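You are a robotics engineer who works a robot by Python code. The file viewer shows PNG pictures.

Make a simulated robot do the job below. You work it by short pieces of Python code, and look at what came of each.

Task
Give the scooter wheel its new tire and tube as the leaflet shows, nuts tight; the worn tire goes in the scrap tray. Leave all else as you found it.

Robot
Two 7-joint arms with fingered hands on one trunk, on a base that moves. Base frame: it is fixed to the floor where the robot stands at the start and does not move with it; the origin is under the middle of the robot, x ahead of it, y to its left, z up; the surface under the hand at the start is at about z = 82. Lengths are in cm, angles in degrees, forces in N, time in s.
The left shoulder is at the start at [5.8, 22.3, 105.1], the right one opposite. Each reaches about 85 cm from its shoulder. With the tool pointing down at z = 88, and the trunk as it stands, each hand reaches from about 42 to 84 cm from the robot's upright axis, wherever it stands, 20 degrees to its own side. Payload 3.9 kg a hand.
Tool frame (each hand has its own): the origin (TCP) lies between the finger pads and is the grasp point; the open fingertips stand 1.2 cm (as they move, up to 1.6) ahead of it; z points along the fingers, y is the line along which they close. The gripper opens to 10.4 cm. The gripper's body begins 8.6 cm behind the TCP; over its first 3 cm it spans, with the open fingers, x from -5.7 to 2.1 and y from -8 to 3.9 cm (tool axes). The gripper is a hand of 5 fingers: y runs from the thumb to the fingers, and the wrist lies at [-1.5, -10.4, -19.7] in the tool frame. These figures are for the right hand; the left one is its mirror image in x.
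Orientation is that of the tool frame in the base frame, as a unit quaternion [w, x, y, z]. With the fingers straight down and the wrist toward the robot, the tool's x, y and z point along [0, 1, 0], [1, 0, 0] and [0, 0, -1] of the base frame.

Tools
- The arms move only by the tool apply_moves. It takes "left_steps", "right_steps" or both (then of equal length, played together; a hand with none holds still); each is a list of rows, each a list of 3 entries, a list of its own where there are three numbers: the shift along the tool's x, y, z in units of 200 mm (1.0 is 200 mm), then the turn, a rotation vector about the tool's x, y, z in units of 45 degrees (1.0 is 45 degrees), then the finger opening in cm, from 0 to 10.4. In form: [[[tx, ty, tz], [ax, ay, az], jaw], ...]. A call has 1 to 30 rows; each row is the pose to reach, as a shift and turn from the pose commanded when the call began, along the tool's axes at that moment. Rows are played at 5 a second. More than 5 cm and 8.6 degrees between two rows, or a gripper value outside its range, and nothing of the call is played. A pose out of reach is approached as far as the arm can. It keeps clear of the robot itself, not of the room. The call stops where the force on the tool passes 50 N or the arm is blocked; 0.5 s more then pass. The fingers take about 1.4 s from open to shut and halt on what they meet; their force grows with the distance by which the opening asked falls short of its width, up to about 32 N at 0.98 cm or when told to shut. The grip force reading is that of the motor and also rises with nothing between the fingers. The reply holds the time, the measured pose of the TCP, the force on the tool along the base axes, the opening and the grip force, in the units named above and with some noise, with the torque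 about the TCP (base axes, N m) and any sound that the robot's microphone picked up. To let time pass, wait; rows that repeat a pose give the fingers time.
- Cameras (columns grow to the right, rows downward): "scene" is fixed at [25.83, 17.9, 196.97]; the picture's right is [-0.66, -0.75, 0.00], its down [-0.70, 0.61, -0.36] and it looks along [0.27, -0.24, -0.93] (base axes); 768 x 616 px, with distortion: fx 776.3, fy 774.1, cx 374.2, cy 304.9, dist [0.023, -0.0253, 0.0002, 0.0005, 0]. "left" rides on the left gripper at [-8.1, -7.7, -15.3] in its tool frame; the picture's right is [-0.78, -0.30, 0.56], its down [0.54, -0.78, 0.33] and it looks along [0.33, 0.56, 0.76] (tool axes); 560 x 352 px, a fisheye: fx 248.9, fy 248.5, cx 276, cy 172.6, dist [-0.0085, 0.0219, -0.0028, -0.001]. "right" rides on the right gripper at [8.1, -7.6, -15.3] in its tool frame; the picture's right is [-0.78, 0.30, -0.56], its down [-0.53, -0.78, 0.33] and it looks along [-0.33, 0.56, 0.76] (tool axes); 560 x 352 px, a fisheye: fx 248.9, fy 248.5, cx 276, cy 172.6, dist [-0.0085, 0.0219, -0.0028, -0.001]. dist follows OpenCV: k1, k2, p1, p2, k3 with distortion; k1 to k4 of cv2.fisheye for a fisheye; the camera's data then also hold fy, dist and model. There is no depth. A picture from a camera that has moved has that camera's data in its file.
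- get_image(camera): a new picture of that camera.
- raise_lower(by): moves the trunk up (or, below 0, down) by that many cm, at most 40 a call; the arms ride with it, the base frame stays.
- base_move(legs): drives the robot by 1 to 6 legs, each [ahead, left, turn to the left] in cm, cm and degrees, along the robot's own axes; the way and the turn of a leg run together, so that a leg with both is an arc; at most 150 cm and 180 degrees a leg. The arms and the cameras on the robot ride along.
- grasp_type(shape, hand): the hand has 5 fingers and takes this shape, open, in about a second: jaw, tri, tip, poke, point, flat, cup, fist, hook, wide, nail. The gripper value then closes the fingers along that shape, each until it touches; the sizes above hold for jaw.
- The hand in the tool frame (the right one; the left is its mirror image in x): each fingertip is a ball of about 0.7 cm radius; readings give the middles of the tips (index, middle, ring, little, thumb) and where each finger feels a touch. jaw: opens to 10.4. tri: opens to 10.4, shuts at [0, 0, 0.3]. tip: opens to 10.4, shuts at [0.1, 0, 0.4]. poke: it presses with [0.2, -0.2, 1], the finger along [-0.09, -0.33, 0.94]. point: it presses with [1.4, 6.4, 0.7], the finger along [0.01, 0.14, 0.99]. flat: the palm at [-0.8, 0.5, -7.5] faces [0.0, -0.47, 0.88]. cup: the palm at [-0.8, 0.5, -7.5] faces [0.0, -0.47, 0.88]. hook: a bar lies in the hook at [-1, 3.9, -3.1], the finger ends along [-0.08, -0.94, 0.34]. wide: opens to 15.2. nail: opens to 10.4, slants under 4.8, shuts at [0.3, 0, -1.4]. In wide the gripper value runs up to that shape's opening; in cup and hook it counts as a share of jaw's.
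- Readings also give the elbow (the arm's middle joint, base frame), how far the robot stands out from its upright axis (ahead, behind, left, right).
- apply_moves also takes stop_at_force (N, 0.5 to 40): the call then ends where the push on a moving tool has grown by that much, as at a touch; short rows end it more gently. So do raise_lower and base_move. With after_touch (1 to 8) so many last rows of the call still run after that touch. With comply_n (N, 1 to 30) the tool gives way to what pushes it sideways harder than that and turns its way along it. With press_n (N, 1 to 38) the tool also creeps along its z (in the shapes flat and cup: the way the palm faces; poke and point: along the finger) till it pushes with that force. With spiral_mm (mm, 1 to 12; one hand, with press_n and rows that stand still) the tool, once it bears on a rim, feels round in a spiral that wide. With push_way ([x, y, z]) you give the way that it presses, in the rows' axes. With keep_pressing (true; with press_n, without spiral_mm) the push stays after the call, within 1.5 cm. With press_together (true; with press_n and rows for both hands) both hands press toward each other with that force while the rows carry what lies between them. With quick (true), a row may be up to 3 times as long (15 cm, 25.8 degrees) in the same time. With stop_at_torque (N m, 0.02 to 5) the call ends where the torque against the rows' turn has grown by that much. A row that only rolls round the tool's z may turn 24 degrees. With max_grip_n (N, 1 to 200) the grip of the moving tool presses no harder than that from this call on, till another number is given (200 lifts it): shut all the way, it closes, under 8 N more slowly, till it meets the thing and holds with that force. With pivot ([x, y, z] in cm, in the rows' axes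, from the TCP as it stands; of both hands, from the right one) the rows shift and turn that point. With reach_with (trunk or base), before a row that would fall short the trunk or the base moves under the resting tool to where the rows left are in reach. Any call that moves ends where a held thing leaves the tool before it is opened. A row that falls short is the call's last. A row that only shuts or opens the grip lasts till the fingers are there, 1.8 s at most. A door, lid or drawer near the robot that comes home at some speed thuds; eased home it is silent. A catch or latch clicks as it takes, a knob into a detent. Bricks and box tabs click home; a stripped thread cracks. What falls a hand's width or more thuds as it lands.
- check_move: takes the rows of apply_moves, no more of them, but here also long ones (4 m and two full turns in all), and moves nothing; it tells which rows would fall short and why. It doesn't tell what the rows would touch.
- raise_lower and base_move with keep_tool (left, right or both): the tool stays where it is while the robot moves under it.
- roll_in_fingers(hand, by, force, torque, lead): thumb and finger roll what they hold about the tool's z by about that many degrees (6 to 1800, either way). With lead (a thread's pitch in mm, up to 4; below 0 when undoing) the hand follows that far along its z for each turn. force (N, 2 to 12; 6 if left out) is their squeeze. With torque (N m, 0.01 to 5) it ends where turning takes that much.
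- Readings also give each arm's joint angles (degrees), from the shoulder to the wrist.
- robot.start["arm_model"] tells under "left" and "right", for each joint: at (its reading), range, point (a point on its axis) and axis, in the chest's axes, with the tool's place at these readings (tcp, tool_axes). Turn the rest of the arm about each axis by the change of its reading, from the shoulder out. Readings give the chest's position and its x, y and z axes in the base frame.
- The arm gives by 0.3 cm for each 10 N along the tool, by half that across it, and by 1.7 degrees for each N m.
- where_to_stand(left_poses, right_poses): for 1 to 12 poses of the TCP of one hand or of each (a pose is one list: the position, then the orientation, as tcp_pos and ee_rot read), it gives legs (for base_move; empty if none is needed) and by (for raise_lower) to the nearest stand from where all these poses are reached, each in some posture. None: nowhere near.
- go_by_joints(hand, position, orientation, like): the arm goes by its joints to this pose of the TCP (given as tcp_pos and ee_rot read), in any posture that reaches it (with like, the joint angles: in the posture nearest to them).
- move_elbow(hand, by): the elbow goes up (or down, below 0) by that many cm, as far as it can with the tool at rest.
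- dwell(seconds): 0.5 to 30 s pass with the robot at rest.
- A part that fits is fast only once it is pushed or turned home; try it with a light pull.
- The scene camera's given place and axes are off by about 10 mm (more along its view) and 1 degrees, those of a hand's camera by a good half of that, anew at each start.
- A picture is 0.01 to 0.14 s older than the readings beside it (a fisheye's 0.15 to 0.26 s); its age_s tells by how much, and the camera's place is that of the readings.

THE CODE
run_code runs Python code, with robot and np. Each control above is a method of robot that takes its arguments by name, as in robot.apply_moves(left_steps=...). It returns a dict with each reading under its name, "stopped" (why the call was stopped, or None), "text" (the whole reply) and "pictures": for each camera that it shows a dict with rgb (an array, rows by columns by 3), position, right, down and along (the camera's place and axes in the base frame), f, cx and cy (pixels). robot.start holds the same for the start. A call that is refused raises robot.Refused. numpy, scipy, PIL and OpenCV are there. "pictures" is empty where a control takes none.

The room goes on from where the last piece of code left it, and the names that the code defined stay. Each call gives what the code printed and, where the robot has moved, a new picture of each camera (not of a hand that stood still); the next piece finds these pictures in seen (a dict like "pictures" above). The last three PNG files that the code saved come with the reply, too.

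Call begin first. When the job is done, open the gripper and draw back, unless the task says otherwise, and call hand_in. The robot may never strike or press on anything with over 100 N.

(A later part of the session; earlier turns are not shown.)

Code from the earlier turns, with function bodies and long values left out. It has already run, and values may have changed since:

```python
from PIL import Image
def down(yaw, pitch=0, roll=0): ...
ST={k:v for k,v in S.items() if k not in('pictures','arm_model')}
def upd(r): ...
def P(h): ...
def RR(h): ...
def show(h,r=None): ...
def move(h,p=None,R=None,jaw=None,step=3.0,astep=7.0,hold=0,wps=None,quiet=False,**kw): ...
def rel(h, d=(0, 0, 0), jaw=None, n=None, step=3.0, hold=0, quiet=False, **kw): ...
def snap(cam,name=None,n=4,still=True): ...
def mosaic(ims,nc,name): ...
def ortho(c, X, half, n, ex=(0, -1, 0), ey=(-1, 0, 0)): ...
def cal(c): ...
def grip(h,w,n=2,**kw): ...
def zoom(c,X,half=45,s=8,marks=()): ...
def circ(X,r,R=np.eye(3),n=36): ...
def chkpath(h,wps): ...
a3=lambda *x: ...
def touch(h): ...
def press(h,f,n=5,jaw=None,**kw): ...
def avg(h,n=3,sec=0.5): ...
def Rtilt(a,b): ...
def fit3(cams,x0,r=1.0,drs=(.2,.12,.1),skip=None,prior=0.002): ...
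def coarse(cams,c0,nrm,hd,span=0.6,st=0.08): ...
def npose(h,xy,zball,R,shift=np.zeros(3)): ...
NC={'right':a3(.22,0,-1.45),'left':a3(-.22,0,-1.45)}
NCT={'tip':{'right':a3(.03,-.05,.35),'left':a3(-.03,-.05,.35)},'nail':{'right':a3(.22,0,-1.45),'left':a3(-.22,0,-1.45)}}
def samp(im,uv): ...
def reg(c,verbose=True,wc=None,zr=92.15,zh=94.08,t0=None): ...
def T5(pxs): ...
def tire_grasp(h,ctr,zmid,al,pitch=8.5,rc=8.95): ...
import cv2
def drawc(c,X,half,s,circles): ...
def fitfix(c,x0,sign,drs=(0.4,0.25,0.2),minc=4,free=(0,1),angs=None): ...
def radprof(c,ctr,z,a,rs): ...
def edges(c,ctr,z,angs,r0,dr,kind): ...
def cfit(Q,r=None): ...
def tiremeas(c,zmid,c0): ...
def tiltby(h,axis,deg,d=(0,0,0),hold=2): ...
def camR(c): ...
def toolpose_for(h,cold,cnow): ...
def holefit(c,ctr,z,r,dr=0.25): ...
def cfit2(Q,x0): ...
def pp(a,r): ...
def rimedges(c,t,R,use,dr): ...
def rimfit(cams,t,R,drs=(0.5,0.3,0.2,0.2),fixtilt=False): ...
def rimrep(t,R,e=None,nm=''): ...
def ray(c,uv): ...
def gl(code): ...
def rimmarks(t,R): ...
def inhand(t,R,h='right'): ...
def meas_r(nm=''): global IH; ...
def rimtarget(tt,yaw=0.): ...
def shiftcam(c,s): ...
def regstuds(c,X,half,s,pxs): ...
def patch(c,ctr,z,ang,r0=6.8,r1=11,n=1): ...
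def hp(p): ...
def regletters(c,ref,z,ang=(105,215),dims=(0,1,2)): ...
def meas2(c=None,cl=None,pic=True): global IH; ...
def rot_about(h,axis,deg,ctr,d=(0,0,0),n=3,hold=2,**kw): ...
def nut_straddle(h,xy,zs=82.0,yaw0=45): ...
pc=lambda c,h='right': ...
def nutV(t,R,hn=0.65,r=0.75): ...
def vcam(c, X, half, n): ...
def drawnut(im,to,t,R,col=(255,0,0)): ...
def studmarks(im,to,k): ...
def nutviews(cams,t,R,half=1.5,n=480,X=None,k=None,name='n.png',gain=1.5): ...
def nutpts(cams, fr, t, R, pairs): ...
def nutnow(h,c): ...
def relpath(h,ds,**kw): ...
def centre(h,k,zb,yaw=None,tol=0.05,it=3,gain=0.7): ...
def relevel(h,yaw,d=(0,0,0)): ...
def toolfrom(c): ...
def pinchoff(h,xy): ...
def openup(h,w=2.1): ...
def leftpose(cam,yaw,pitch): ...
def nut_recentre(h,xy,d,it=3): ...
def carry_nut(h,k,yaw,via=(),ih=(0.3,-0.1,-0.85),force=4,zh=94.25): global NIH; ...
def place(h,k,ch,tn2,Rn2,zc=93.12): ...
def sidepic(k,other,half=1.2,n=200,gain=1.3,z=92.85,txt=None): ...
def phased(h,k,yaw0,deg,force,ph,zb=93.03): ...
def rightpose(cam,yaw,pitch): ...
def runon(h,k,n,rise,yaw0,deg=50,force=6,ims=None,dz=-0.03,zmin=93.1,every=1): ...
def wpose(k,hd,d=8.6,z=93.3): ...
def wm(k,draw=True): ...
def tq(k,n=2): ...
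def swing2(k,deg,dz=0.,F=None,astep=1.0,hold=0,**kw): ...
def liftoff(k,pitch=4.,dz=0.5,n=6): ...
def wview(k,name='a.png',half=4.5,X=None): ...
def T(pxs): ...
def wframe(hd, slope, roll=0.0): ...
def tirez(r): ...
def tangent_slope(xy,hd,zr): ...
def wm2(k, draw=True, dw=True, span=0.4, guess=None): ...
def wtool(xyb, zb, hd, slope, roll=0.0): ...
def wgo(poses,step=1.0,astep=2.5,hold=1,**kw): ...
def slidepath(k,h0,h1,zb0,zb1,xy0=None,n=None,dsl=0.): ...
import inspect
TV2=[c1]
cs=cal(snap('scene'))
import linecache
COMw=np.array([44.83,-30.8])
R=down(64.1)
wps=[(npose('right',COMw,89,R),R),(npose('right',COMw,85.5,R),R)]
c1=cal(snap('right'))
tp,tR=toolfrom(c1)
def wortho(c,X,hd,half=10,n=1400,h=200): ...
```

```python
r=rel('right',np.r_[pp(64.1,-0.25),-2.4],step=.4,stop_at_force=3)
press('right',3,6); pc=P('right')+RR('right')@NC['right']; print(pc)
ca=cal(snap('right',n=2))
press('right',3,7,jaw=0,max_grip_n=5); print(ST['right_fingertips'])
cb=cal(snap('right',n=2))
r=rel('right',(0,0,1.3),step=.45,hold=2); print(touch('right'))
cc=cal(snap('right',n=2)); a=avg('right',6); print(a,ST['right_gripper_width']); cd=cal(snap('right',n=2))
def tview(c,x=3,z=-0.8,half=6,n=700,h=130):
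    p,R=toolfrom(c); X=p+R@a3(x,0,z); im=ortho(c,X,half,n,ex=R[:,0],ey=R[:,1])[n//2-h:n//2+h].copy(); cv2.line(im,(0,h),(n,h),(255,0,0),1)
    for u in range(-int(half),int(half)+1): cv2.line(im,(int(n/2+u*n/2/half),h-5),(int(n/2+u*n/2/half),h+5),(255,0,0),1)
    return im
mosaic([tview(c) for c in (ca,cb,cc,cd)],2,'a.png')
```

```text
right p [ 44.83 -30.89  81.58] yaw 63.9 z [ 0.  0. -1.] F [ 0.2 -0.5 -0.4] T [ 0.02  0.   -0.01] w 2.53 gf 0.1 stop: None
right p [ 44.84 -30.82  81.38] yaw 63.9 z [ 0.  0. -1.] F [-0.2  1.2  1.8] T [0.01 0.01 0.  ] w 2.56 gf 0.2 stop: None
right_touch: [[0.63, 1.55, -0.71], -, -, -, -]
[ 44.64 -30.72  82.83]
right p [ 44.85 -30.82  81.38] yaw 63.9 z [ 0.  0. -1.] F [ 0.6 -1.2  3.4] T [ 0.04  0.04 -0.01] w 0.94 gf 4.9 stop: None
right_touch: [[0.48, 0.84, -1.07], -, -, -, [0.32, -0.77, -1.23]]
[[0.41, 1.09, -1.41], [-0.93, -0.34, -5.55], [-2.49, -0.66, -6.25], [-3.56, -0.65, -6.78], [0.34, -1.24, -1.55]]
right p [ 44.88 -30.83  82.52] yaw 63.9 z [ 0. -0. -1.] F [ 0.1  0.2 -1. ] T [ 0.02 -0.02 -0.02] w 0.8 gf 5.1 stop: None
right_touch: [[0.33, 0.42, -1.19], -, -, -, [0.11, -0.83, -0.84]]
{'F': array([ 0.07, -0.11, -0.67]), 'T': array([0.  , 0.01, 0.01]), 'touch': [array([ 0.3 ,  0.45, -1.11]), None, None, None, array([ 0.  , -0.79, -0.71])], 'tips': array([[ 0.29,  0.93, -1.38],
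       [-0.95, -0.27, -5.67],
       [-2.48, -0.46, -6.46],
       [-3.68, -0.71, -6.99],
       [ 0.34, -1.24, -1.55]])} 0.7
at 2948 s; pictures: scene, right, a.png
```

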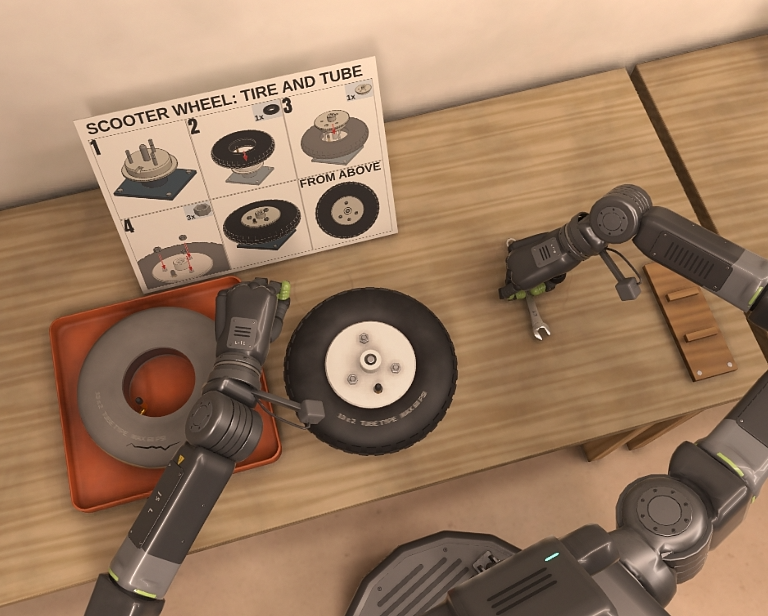

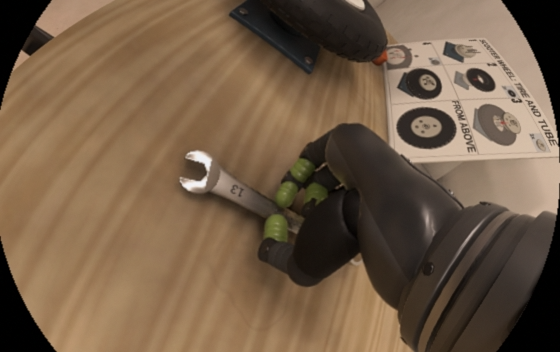

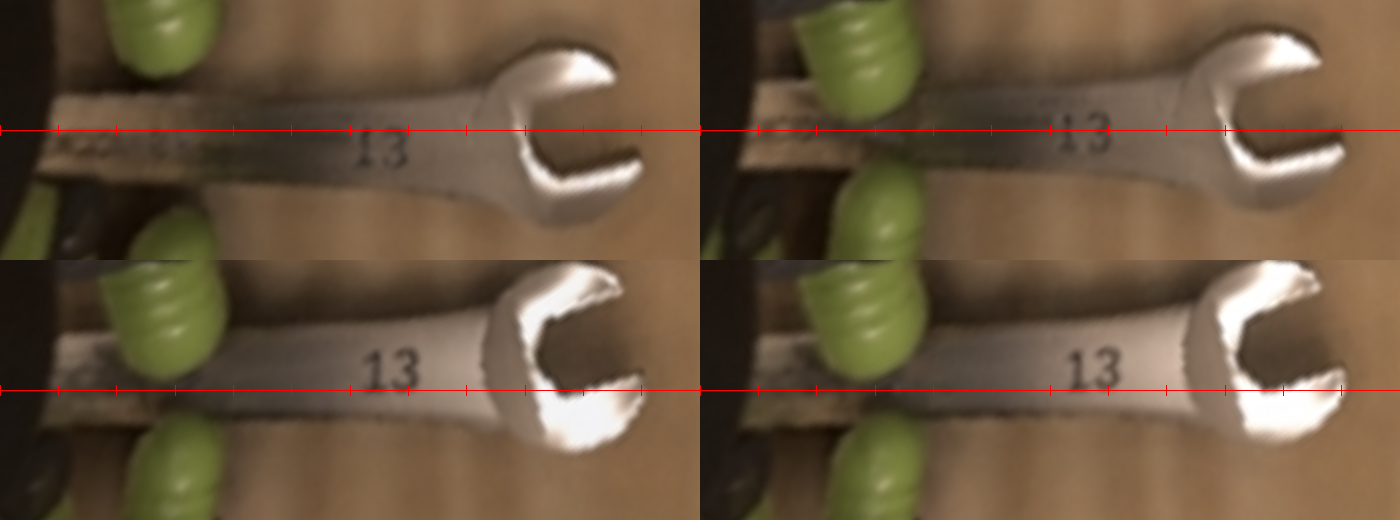

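```python
ce=cal(snap('right',n=2))
r=relpath('right',[(0,1.5,0),(0,3,0),(0,3,0),(0,1.5,0),(0,0,0),(0,0,0),(0,0,0)])
a=avg('right',10); print(a,ST['right_gripper_width']); cf=cal(snap('right',n=2))
mosaic([tview(c,h=170) for c in (cc,cd,ce,cf)],2,'a.png')
```

```text
right p [ 44.91 -30.85  82.5 ] yaw 63.9 z [ 0.  0. -1.] F [-0.1 -0.6 -1.7] T [0.01 0.02 0.02] w 0.58 gf 4.6 stop: None
{'F': array([-0.01, -0.06, -0.83]), 'T': array([-0.  , -0.01, -0.  ]), 'touch': [array([ 0.31,  0.41, -1.1 ]), None, None, None, array([ 0.2, -0.9, -0.7])], 'tips': array([[ 0.34,  0.89, -1.29],
       [-0.95, -0.27, -5.67],
       [-2.48, -0.46, -6.46],
       [-3.68, -0.71, -6.99],
       [ 0.28, -1.44, -1.45]])} 0.58
at 2954 s; pictures: scene, a.png
```

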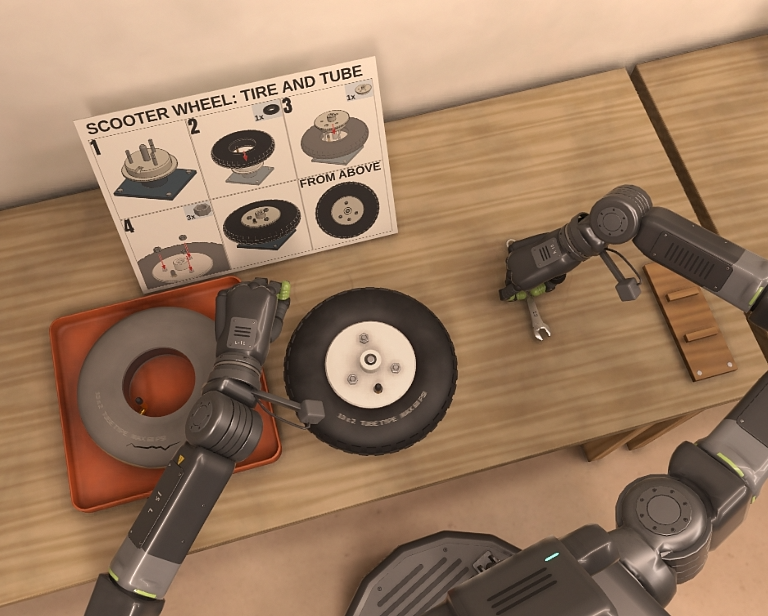

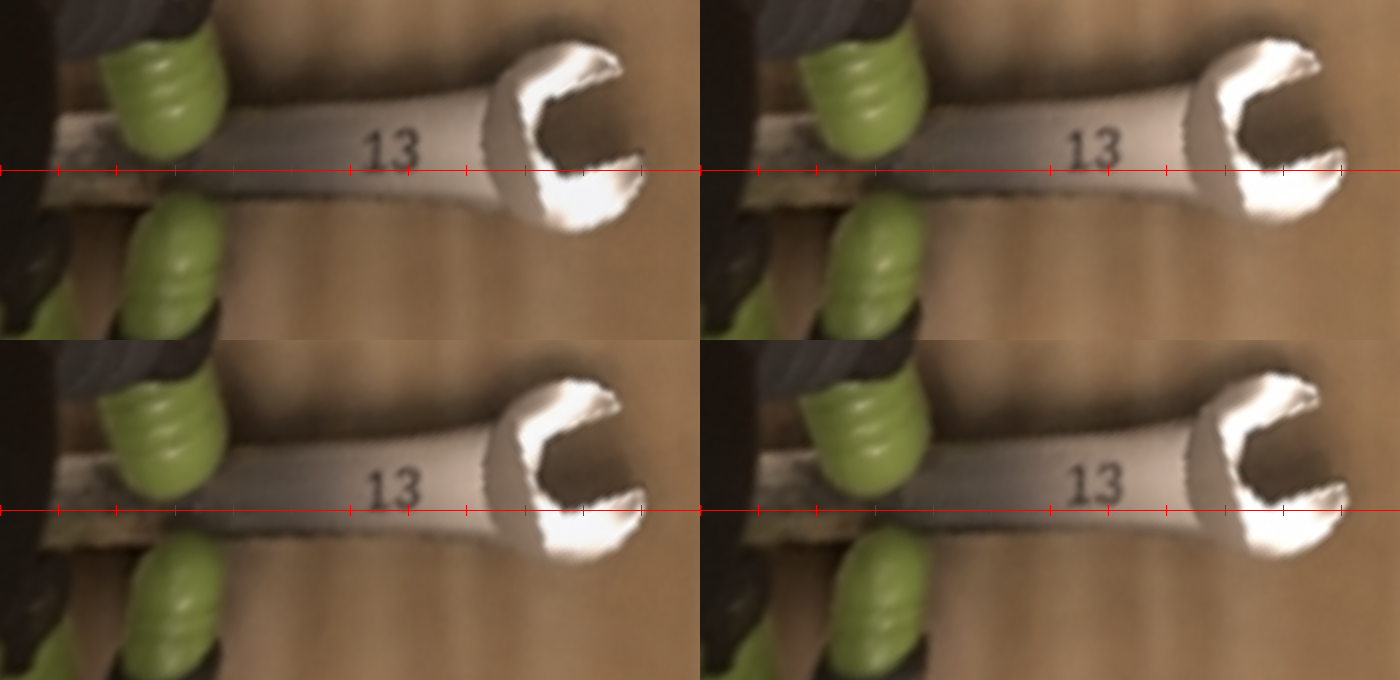

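```python
R=down(37); tg=np.array([47.3,-9.3])
wps=[(npose('right',COMw+[0,4],91,down(58)),down(58)),(npose('right',[45.5,-24],96,down(50)),down(50)),(npose('right',[46.8,-14],96.3,R),R),(npose('right',tg,95.2,R),R)]
print(chkpath('right',wps+[(npose('right',tg,93.2,R),R)]))
r=move('right',wps=wps,step=1.6,astep=5,hold=2); print(touch('right'))
if not r['stopped']:
    upd(robot.dwell(seconds=0.5))
    cr=reg(cal(snap('right',n=2))); cl=reg(cal(snap('left',n=2)))
    p,Rr=toolfrom(cr); pc=p+Rr@NC['right']; print(pc)
    mosaic([vcam(cr,pc+Rr@a3(3,0,1),7,700)[0],vcam(cl,pc,9,700)[0]],2,'a.png')
```

```text
(7, 'every row is in reach\nright fingertips at the last pose, as now bent (base frame): [[47.8, -8.7, 93.1], [47.6, -10.4, 97.5], [48.4, -11.8, 98.2], [49.0, -12.8, 98.8], [46.0, -10.1, 93.2]]')
right p [47.28 -9.61 93.75] yaw 37.2 z [ 0. -0. -1.] F [-0.3  0.8 -0.7] T [ 0.02 -0.03  0.03] w 0.55 gf 5.0 stop: None
right_touch: [[0.3, 0.43, -1.13], -, -, -, [0.29, -0.91, -0.7]]
reg right [ 0.01  0.05 -0.07] 36 66
reg left [ 0.   -0.03 -0.28] 27 48
[47.32 -9.33 95.1 ]
at 2959 s; pictures: scene, right, a.png
```

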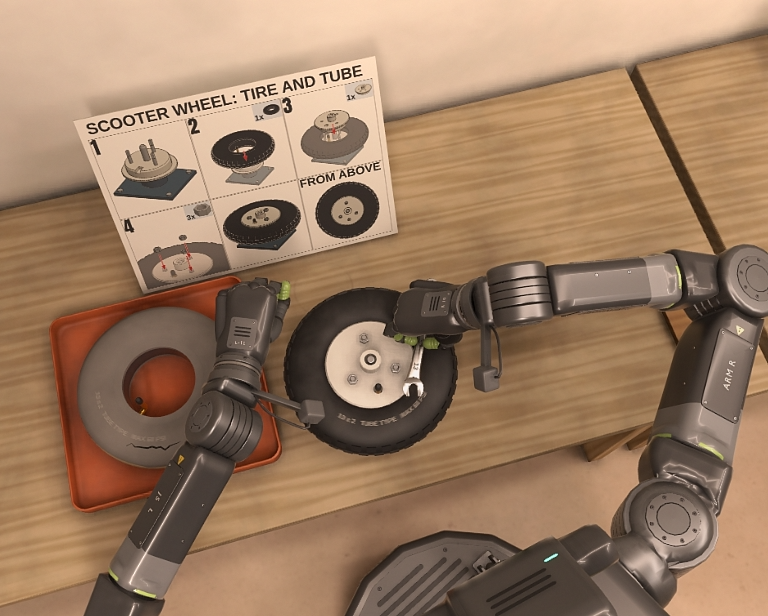

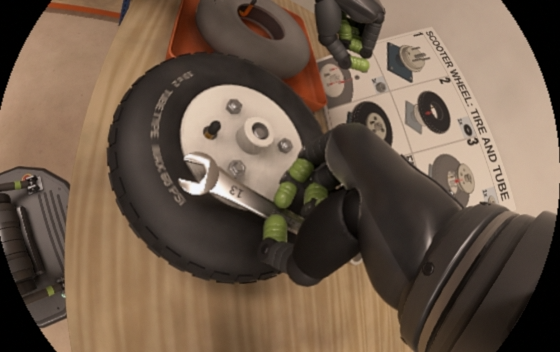

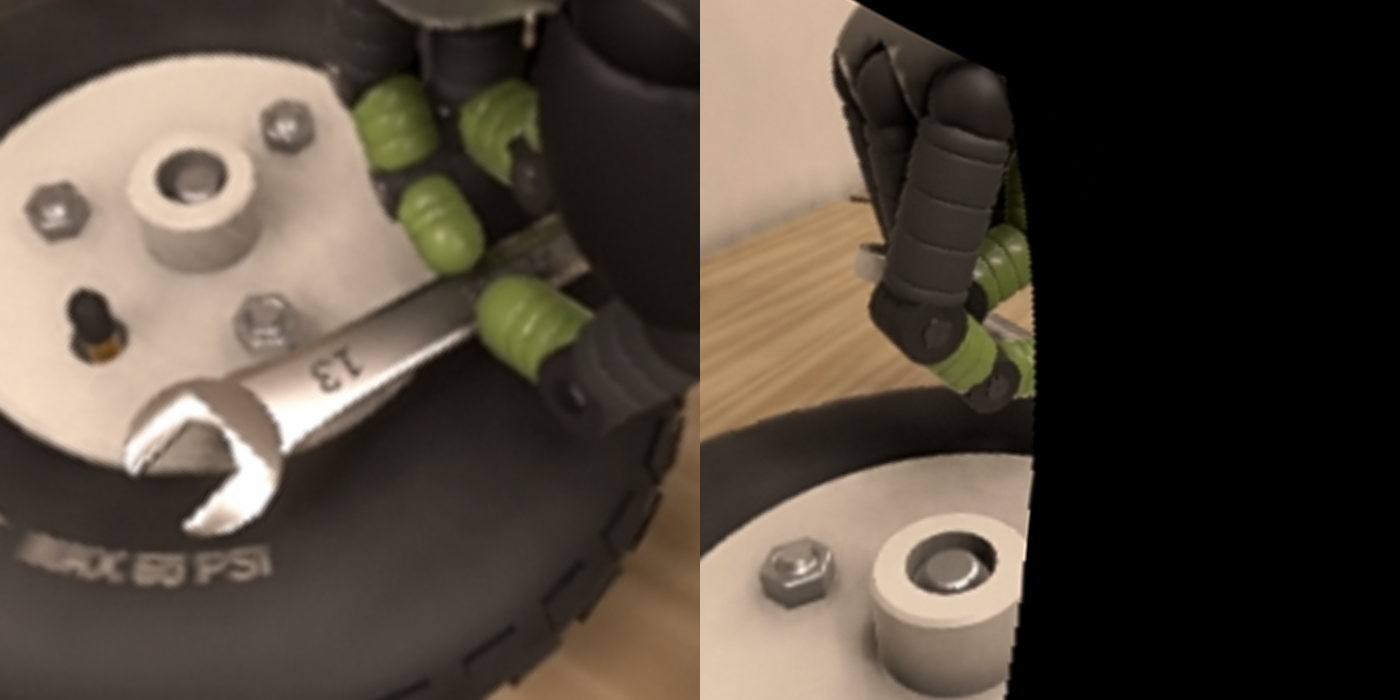

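```python
r=rel('right',(0.1,0.1,-2.15),step=.2,stop_at_force=2.6); print(touch('right'),P('right')+RR('right')@NC['right'])
a=avg('right',1); print(a['F'],a['touch'])
c0=reg(cal(snap('right',n=2)))
p,Rr=toolfrom(c0); pc=p+Rr@NC['right']; print(pc)
if pc[2]<93.55:
    r=grip('right',1.5,2); r=grip('right',2.4,2); print(touch('right'))
    r=rel('right',(0,0,3.5),step=0.7,stop_at_force=3)
upd(robot.dwell(seconds=1.0)); c1=reg(cal(snap('right',n=2)))
mosaic([vcam(c0,pc+Rr@a3(3,0,1),7,700)[0],vcam(c1,pc+Rr@a3(3,0,1),7,700)[0]],2,'a.png')
```

```text
right p [47.45 -9.41 92.01] yaw 37.3 z [-0. -0. -1.] F [ 0.7 -0.9 -0.7] T [0.01 0.05 0.  ] w 0.58 gf 5.4 stop: stopped in row 11 (right hand): the force on the tool changed by as much as was asked; the commanded pose now lies on the row's line, as far along as the tool got
right_touch: [[0.26, 0.51, -0.98], -, -, -, [0.17, -0.81, -0.76]] [47.32 -9.23 93.46]
[-0.06 -0.15 -0.67] [array([ 0.24,  0.52, -1.  ]), None, None, None, array([ 0.09, -0.81, -0.67])]
reg right [ 0.09  0.09 -0.28] 36 57
[47.48 -9.19 93.21]
no touch
right p [47.35 -9.46 95.43] yaw 37.2 z [-0. -0. -1.] F [-0.3 -0.2  0.1] T [ 0.01 -0.02  0.03] w 2.39 gf 0.1 stop: None
reg right [-0.01  0.06 -0.12] 36 70
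at 2968 s; pictures: scene, right, a.png
```

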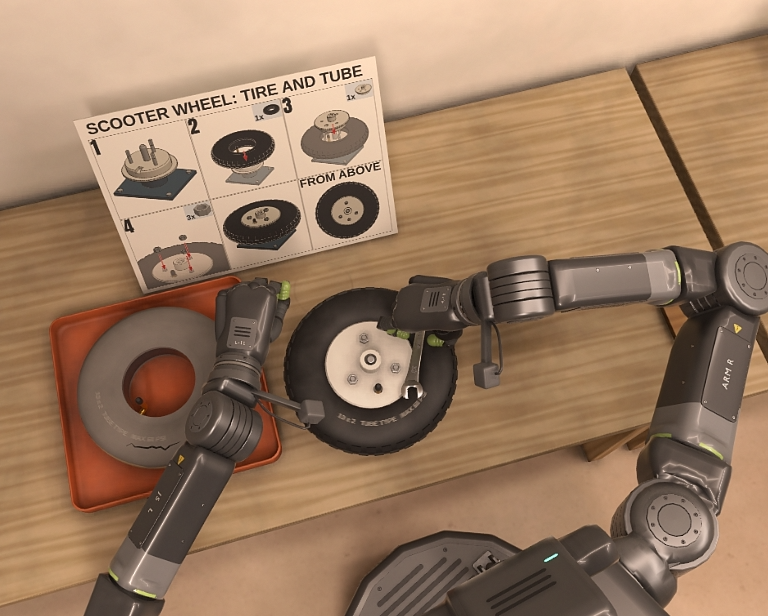

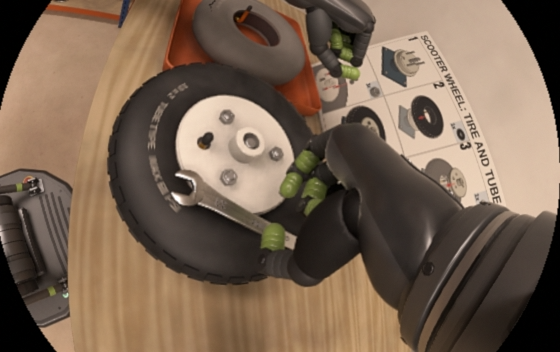

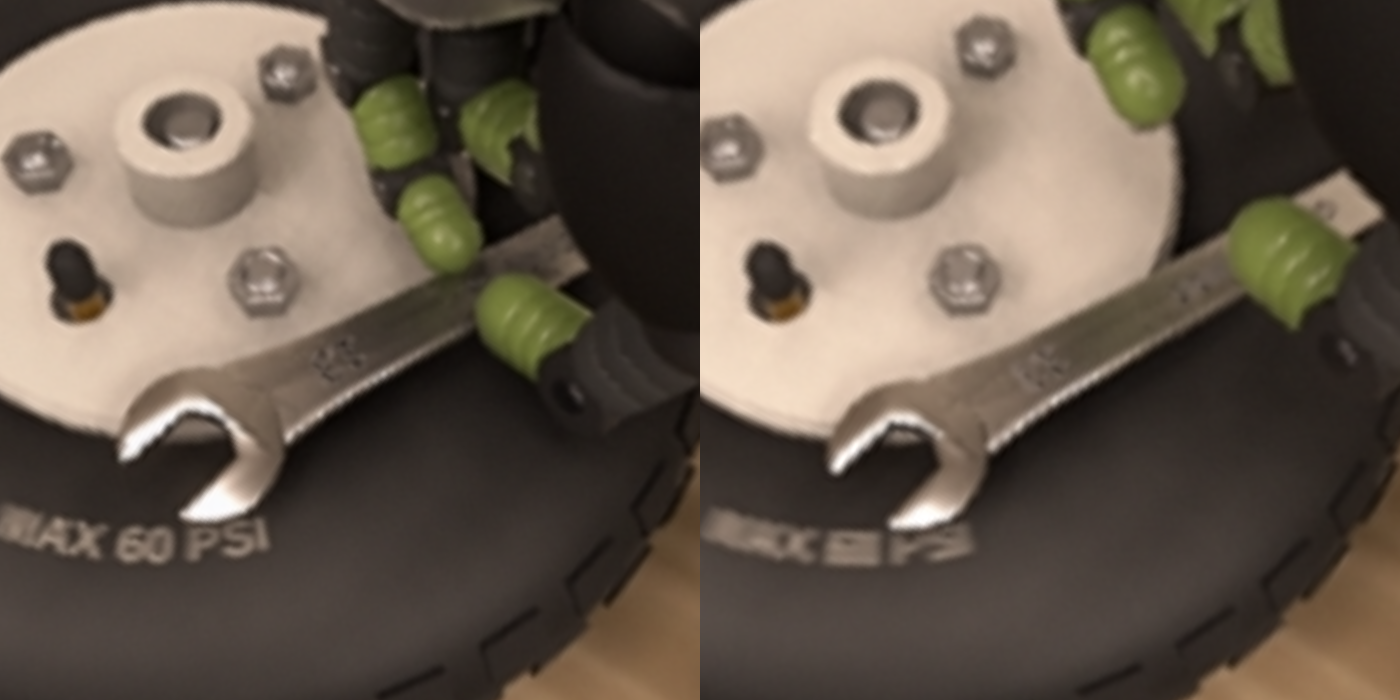

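```python
r=move('right',a3(55,-18,99),down(25),step=2,hold=1)
upd(robot.grasp_type(shape='tri',hand='right')); grip('right',3.4,2,max_grip_n=200)
upd(robot.dwell(seconds=0.5)); KV=[reg(cal(snap('right')))]
pl,Rl=leftpose((51.4,12.5,104.3),-80,42); print(pl,chkpath('left',[(pl,Rl)]))
r=move('right',a3(58,-21,98),down(0),step=2,hold=2); upd(robot.dwell(seconds=0.5)); KV.append(reg(cal(snap('right'))))
r=move('left',pl,Rl,step=2,astep=5,stop_at_force=5,hold=2); upd(robot.dwell(seconds=0.5)); KV.append(reg(cal(snap('left'))))
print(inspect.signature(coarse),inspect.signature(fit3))
c0=coarse(KV,a3(52.7,-15.6,92.9),a3(0,0,1),130,span=0.72); print(c0)
x,e=fit3(KV,np.r_[c0,0,0],drs=(.2,.12,.1),skip=130,prior=0.01); Rn=Rtilt(*x[3:5]); print(x,e,Rn[:,2])
mosaic([zoom(c,x[:3],35,7,[(circ(x[:3],1,Rn),(0,255,0)),(circ(x[:3]-.97*Rn[:,2],1,Rn),(0,0,255))]) for c in KV],3,'a.png')
```

```text
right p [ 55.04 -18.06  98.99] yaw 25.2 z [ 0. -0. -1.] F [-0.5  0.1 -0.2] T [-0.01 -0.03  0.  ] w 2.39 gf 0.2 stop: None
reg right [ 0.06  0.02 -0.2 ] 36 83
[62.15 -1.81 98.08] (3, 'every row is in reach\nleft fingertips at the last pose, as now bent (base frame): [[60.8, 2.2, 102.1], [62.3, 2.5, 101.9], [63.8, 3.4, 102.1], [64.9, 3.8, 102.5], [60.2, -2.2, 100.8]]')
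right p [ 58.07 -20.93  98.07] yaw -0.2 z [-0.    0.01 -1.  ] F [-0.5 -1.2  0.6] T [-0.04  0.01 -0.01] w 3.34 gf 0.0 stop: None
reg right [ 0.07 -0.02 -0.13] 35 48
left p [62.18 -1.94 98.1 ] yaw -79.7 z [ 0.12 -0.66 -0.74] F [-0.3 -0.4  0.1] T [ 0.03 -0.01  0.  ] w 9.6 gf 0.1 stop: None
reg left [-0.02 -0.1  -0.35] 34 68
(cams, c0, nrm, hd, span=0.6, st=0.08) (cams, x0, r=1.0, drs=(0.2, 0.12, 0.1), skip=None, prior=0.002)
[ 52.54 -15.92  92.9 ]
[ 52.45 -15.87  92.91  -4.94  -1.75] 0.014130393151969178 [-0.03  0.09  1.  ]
at 2980 s; pictures: scene, right, left, a.png
```

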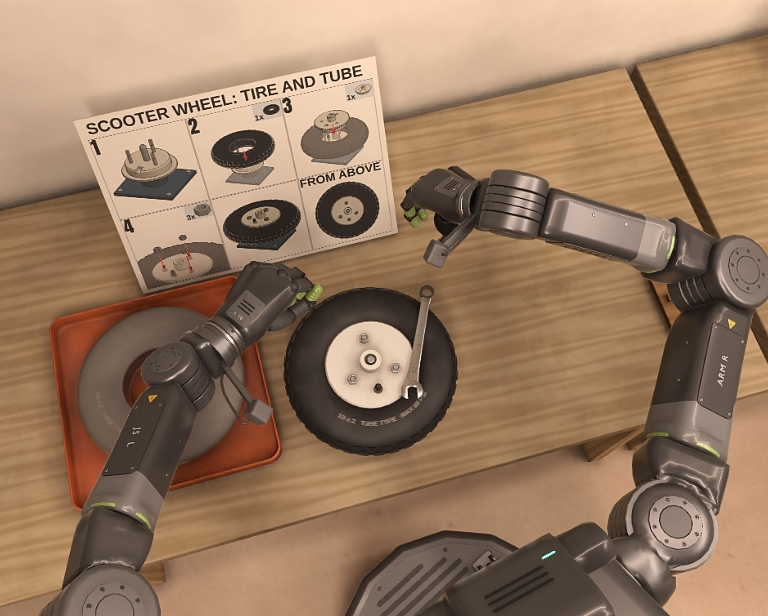

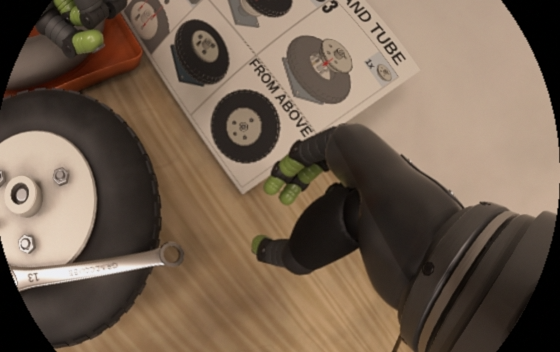

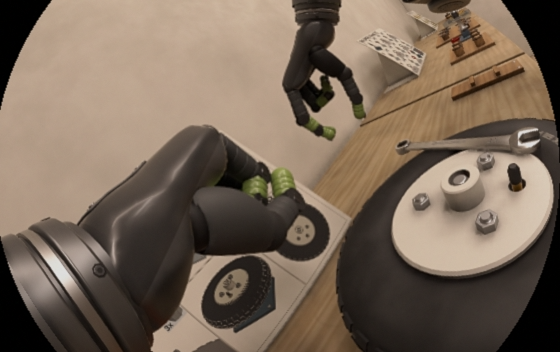

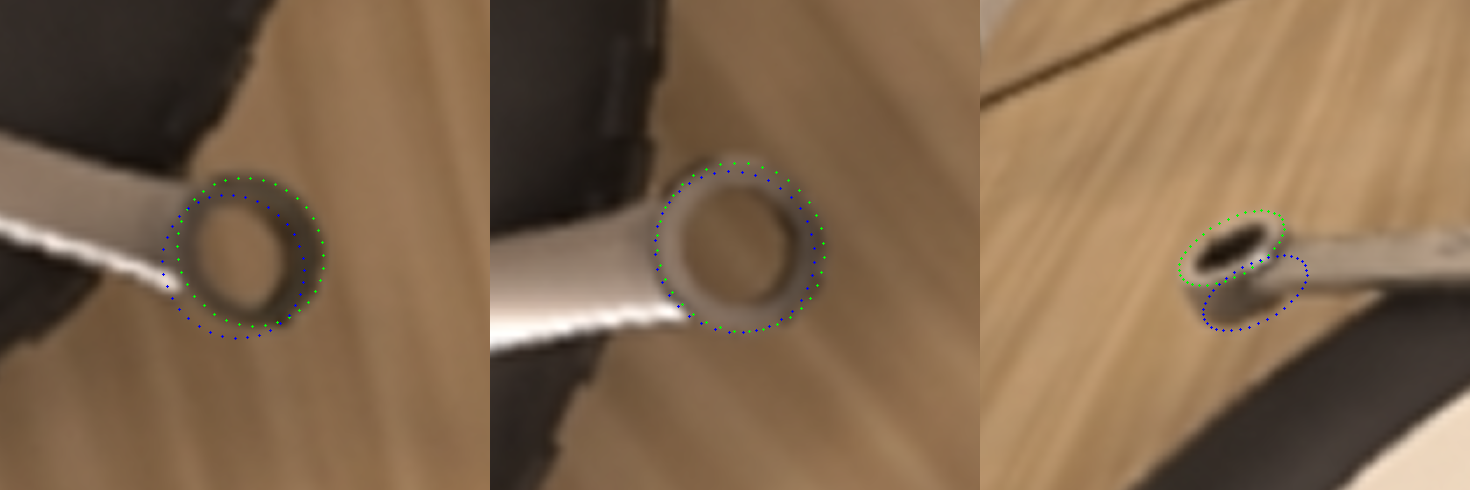

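```python
rc=x[:3]-0.485*Rn[:,2]; print(rc)
Image.fromarray(wortho(KV[0],np.r_[rc[:2]+pp(130,7.5),92.8],130)).save('w.png')
Rg=down(40); pg=rc+np.r_[pp(40,-0.12),0.30]
r=move('right',wps=[(pg+[1,-1,5],Rg),(pg+[0,0,2.2],Rg)],step=1.5,astep=6,hold=3)
upd(robot.dwell(seconds=0.5)); c=reg(cal(snap('right',n=2))); p,R=toolfrom(c); d=pg+[0,0,1.0]-p; print(d)
r=rel('right',d,step=0.4,hold=2,stop_at_force=2.6)
upd(robot.dwell(seconds=0.5)); c=reg(cal(snap('right',n=2))); p,R=toolfrom(c); d=pg-p; print(d)
r=rel('right',d,step=0.3,hold=2,stop_at_force=2.6); print(touch('right'))
upd(robot.dwell(seconds=0.5)); c=reg(cal(snap('right',n=2))); cl=reg(cal(snap('left',n=3))); p,R=toolfrom(c); print(pg-p)
mk=[(circ(x[:3],1,Rn),(0,255,0)),(circ(x[:3]-.97*Rn[:,2],1,Rn),(0,0,255)),(p+np.array(ST['right_fingertips'])[[0,1,4]]@R.T,(255,0,0))]
mosaic([zoom(c,rc,45,7,mk),zoom(cl,rc,35,9,mk)],2,'a.png')
```

```text
[ 52.46 -15.91  92.42]
right p [ 52.26 -15.92  94.82] yaw 39.9 z [ 0.  0. -1.] F [-0.6 -0.8  0.5] T [ 0.04 -0.02  0.  ] w 3.34 gf 0.0 stop: None
reg right [-0.01 -0.05 -0.11] 36 87
[ 0.01 -0.11 -1.05]
right p [ 52.21 -16.02  93.74] yaw 39.9 z [-0. -0. -1.] F [-0.2 -0.1  0.2] T [-0.04  0.03 -0.01] w 3.34 gf 0.0 stop: None
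reg right [-0.04  0.09 -0.06] 36 86
[ 0.09 -0.01 -0.98]
right p [ 52.46 -16.05  92.87] yaw 39.9 z [-0. -0. -1.] F [ 0.7 -0.2 -0.6] T [0.02 0.   0.  ] w 3.34 gf 0.0 stop: None
no touch
reg right [-0.03  0.09 -0.13] 36 88
reg left [-0.05 -0.08 -0.28] 35 69
[-0.11 -0.02 -0.04]
at 2986 s; pictures: scene, right, w.png, a.png
```

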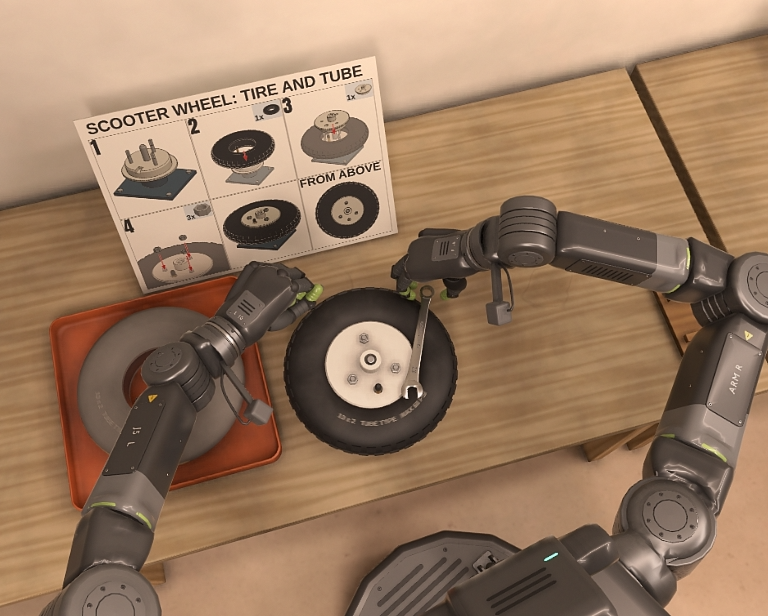

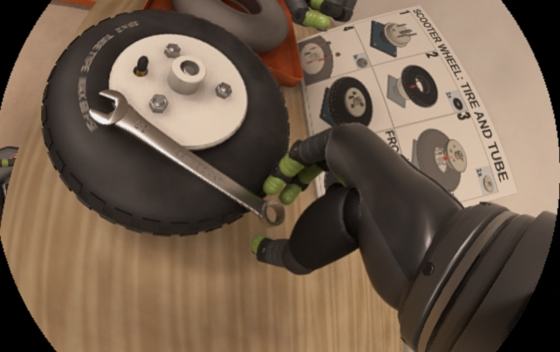

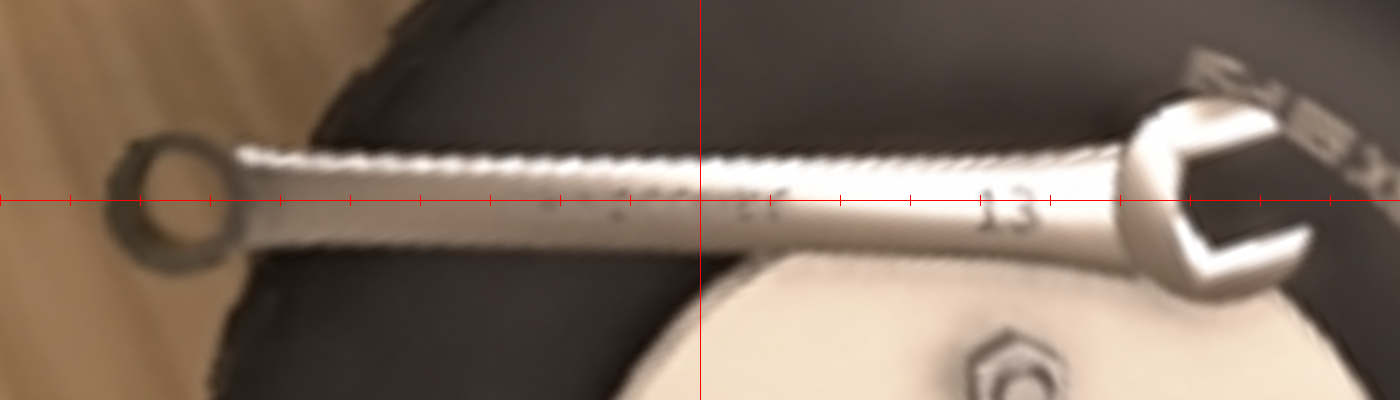

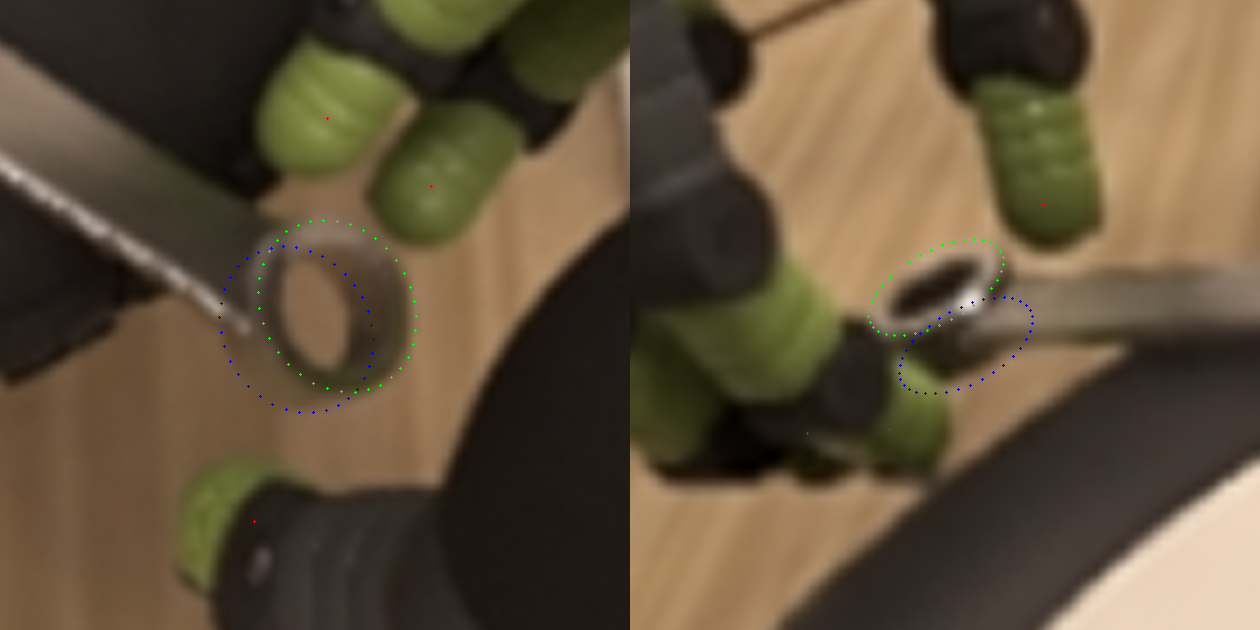

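```python
r=rel('right',(-0.06,0,-0.05),hold=1,quiet=True)
ims=[]
for g in (5,12):
    r=grip('right',0,4,max_grip_n=g); a=avg('right',3); show('right'); print(a)
    c=reg(cal(snap('right',n=2))); cl=reg(cal(snap('left',n=2)))
    ims+=[zoom(c,rc,35,7),zoom(cl,rc,27,9),vcam(c,np.r_[rc[:2]+pp(130,14),92.7],3,490)[0]]
    if ST['right_gripper_width']<1.1: break
mosaic(ims,3,'a.png')
```

```text
right p [ 52.35 -16.04  92.88] yaw 39.9 z [-0.  0. -1.] F [-0.4 -0.4 -0.3] T [ 0.04  0.03 -0.02] w 1.26 gf 4.8 stop: None
{'F': array([ 0.05, -0.41,  0.37]), 'T': array([0.03, 0.01, 0.  ]), 'touch': [array([0.58, 0.81, 0.37]), array([-0.53,  0.77,  0.38]), None, None, array([ 0.02, -1.11,  0.29])], 'tips': array([[ 0.87,  1.17,  0.36],
       [-0.84,  1.15,  0.37],
       [-2.46, -0.55, -6.31],
       [-3.6 , -0.6 , -6.8 ],
       [ 0.02, -1.55,  0.32]])}
reg right [ 0.07  0.11 -0.01] 36 86
reg left [-0.05 -0.08 -0.27] 35 69
right p [ 52.35 -16.05  92.88] yaw 39.9 z [ 0.  0. -1.] F [ 0.5 -1.   0.8] T [0.01 0.   0.  ] w 1.18 gf 11.5 stop: None
{'F': array([ 0.12,  0.05, -0.14]), 'T': array([ 0.01,  0.  , -0.01]), 'touch': [array([0.7 , 0.84, 0.29]), array([-0.56,  0.7 ,  0.28]), None, None, array([ 0.02, -0.97,  0.18])], 'tips': array([[ 0.89,  1.14,  0.31],
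       [-0.95,  0.93,  0.31],
       [-2.53, -0.34, -6.5 ],
       [-3.63, -0.52, -7.  ],
       [-0.08, -1.3 ,  0.26]])}
reg right [ 0.06  0.11 -0.01] 36 85
reg left [-0.05 -0.09 -0.27] 35 69
at 2993 s; pictures: scene, right, a.png
```

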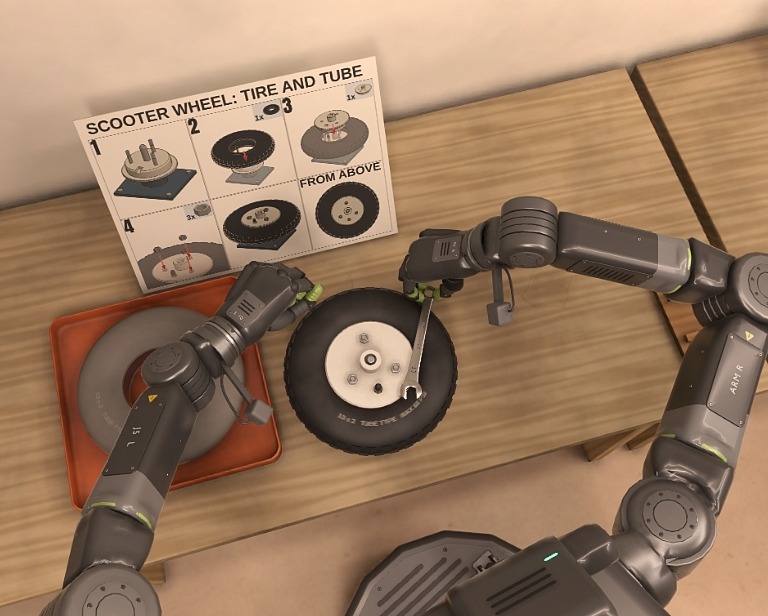

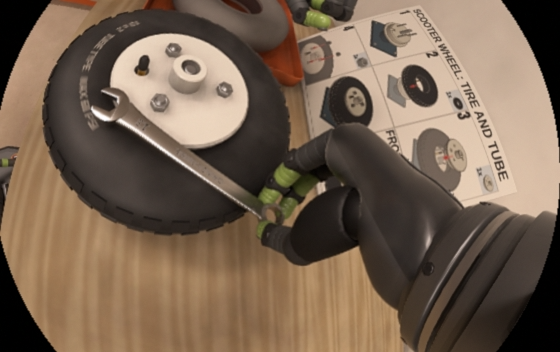

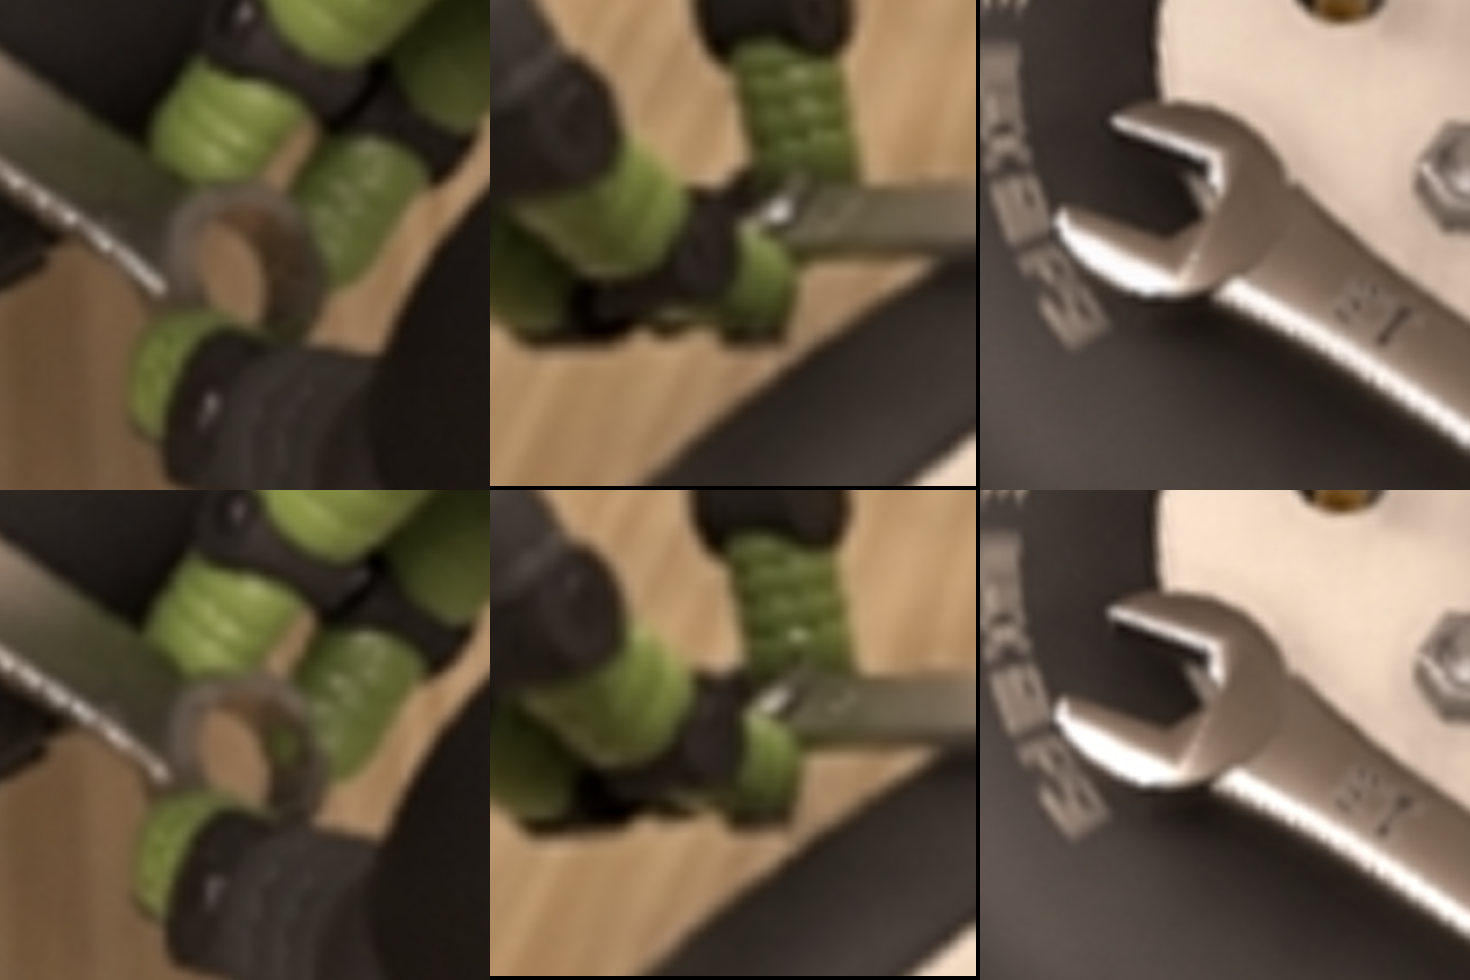

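```python
r=grip('right',0,3,max_grip_n=8); a=avg('right',2); show('right'); print(a)
c=reg(cal(snap('right',n=4))); p,R=toolfrom(c); CJ0=c
ringT=a3(0,-0.1,0.33); rw=p+R@ringT; print(rw)
Jg=np.r_[rw[:2]+pp(129,15.1),92.9]
def jortho(c,X,ax,half=2.5,n=700,gain=1.):
    ex=np.r_[pp(ax,1),0]; ey=np.r_[pp(ax-90,1),0]; im=ortho(c,X,half,n,ex=ex,ey=ey)
    im=np.clip(im*gain,0,255).astype(np.uint8).copy()
    to=lambda Q: (np.c_[(np.array(Q)-X)@ex,(np.array(Q)-X)@ey]/(2*half)*n+n/2)
    return im,to
im,to=jortho(c,Jg,144.4)
im2,to=jortho(TV2[0],a3(51.25,-19.92,82.65),97)
for i_ in (im,im2):
    for v in range(0,701,70): cv2.line(i_,(v,345),(v,355),(255,0,0),1); cv2.line(i_,(345,v),(355,v),(255,0,0),1)
mosaic([im,im2],2,'a.png')
```

```text
right p [ 52.35 -16.05  92.88] yaw 39.9 z [ 0.  0. -1.] F [ 0.4  0.1 -0.5] T [-0.03  0.   -0.03] w 1.1 gf 7.7 stop: None
{'F': array([ 0.16, -0.11,  0.07]), 'T': array([ 0.  ,  0.01, -0.04]), 'touch': [array([0.6 , 0.9 , 0.31]), array([-0.54,  0.8 ,  0.27]), None, None, array([ 0.02, -0.99,  0.29])], 'tips': array([[ 0.87,  1.11,  0.29],
       [-0.9 ,  0.99,  0.33],
       [-2.53, -0.34, -6.5 ],
       [-3.63, -0.52, -7.  ],
       [-0.07, -1.33,  0.32]])}
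reg right [ 0.06  0.11 -0.01] 36 80
[ 52.25 -16.07  92.4 ]
at 2994 s; pictures: scene, a.png
```

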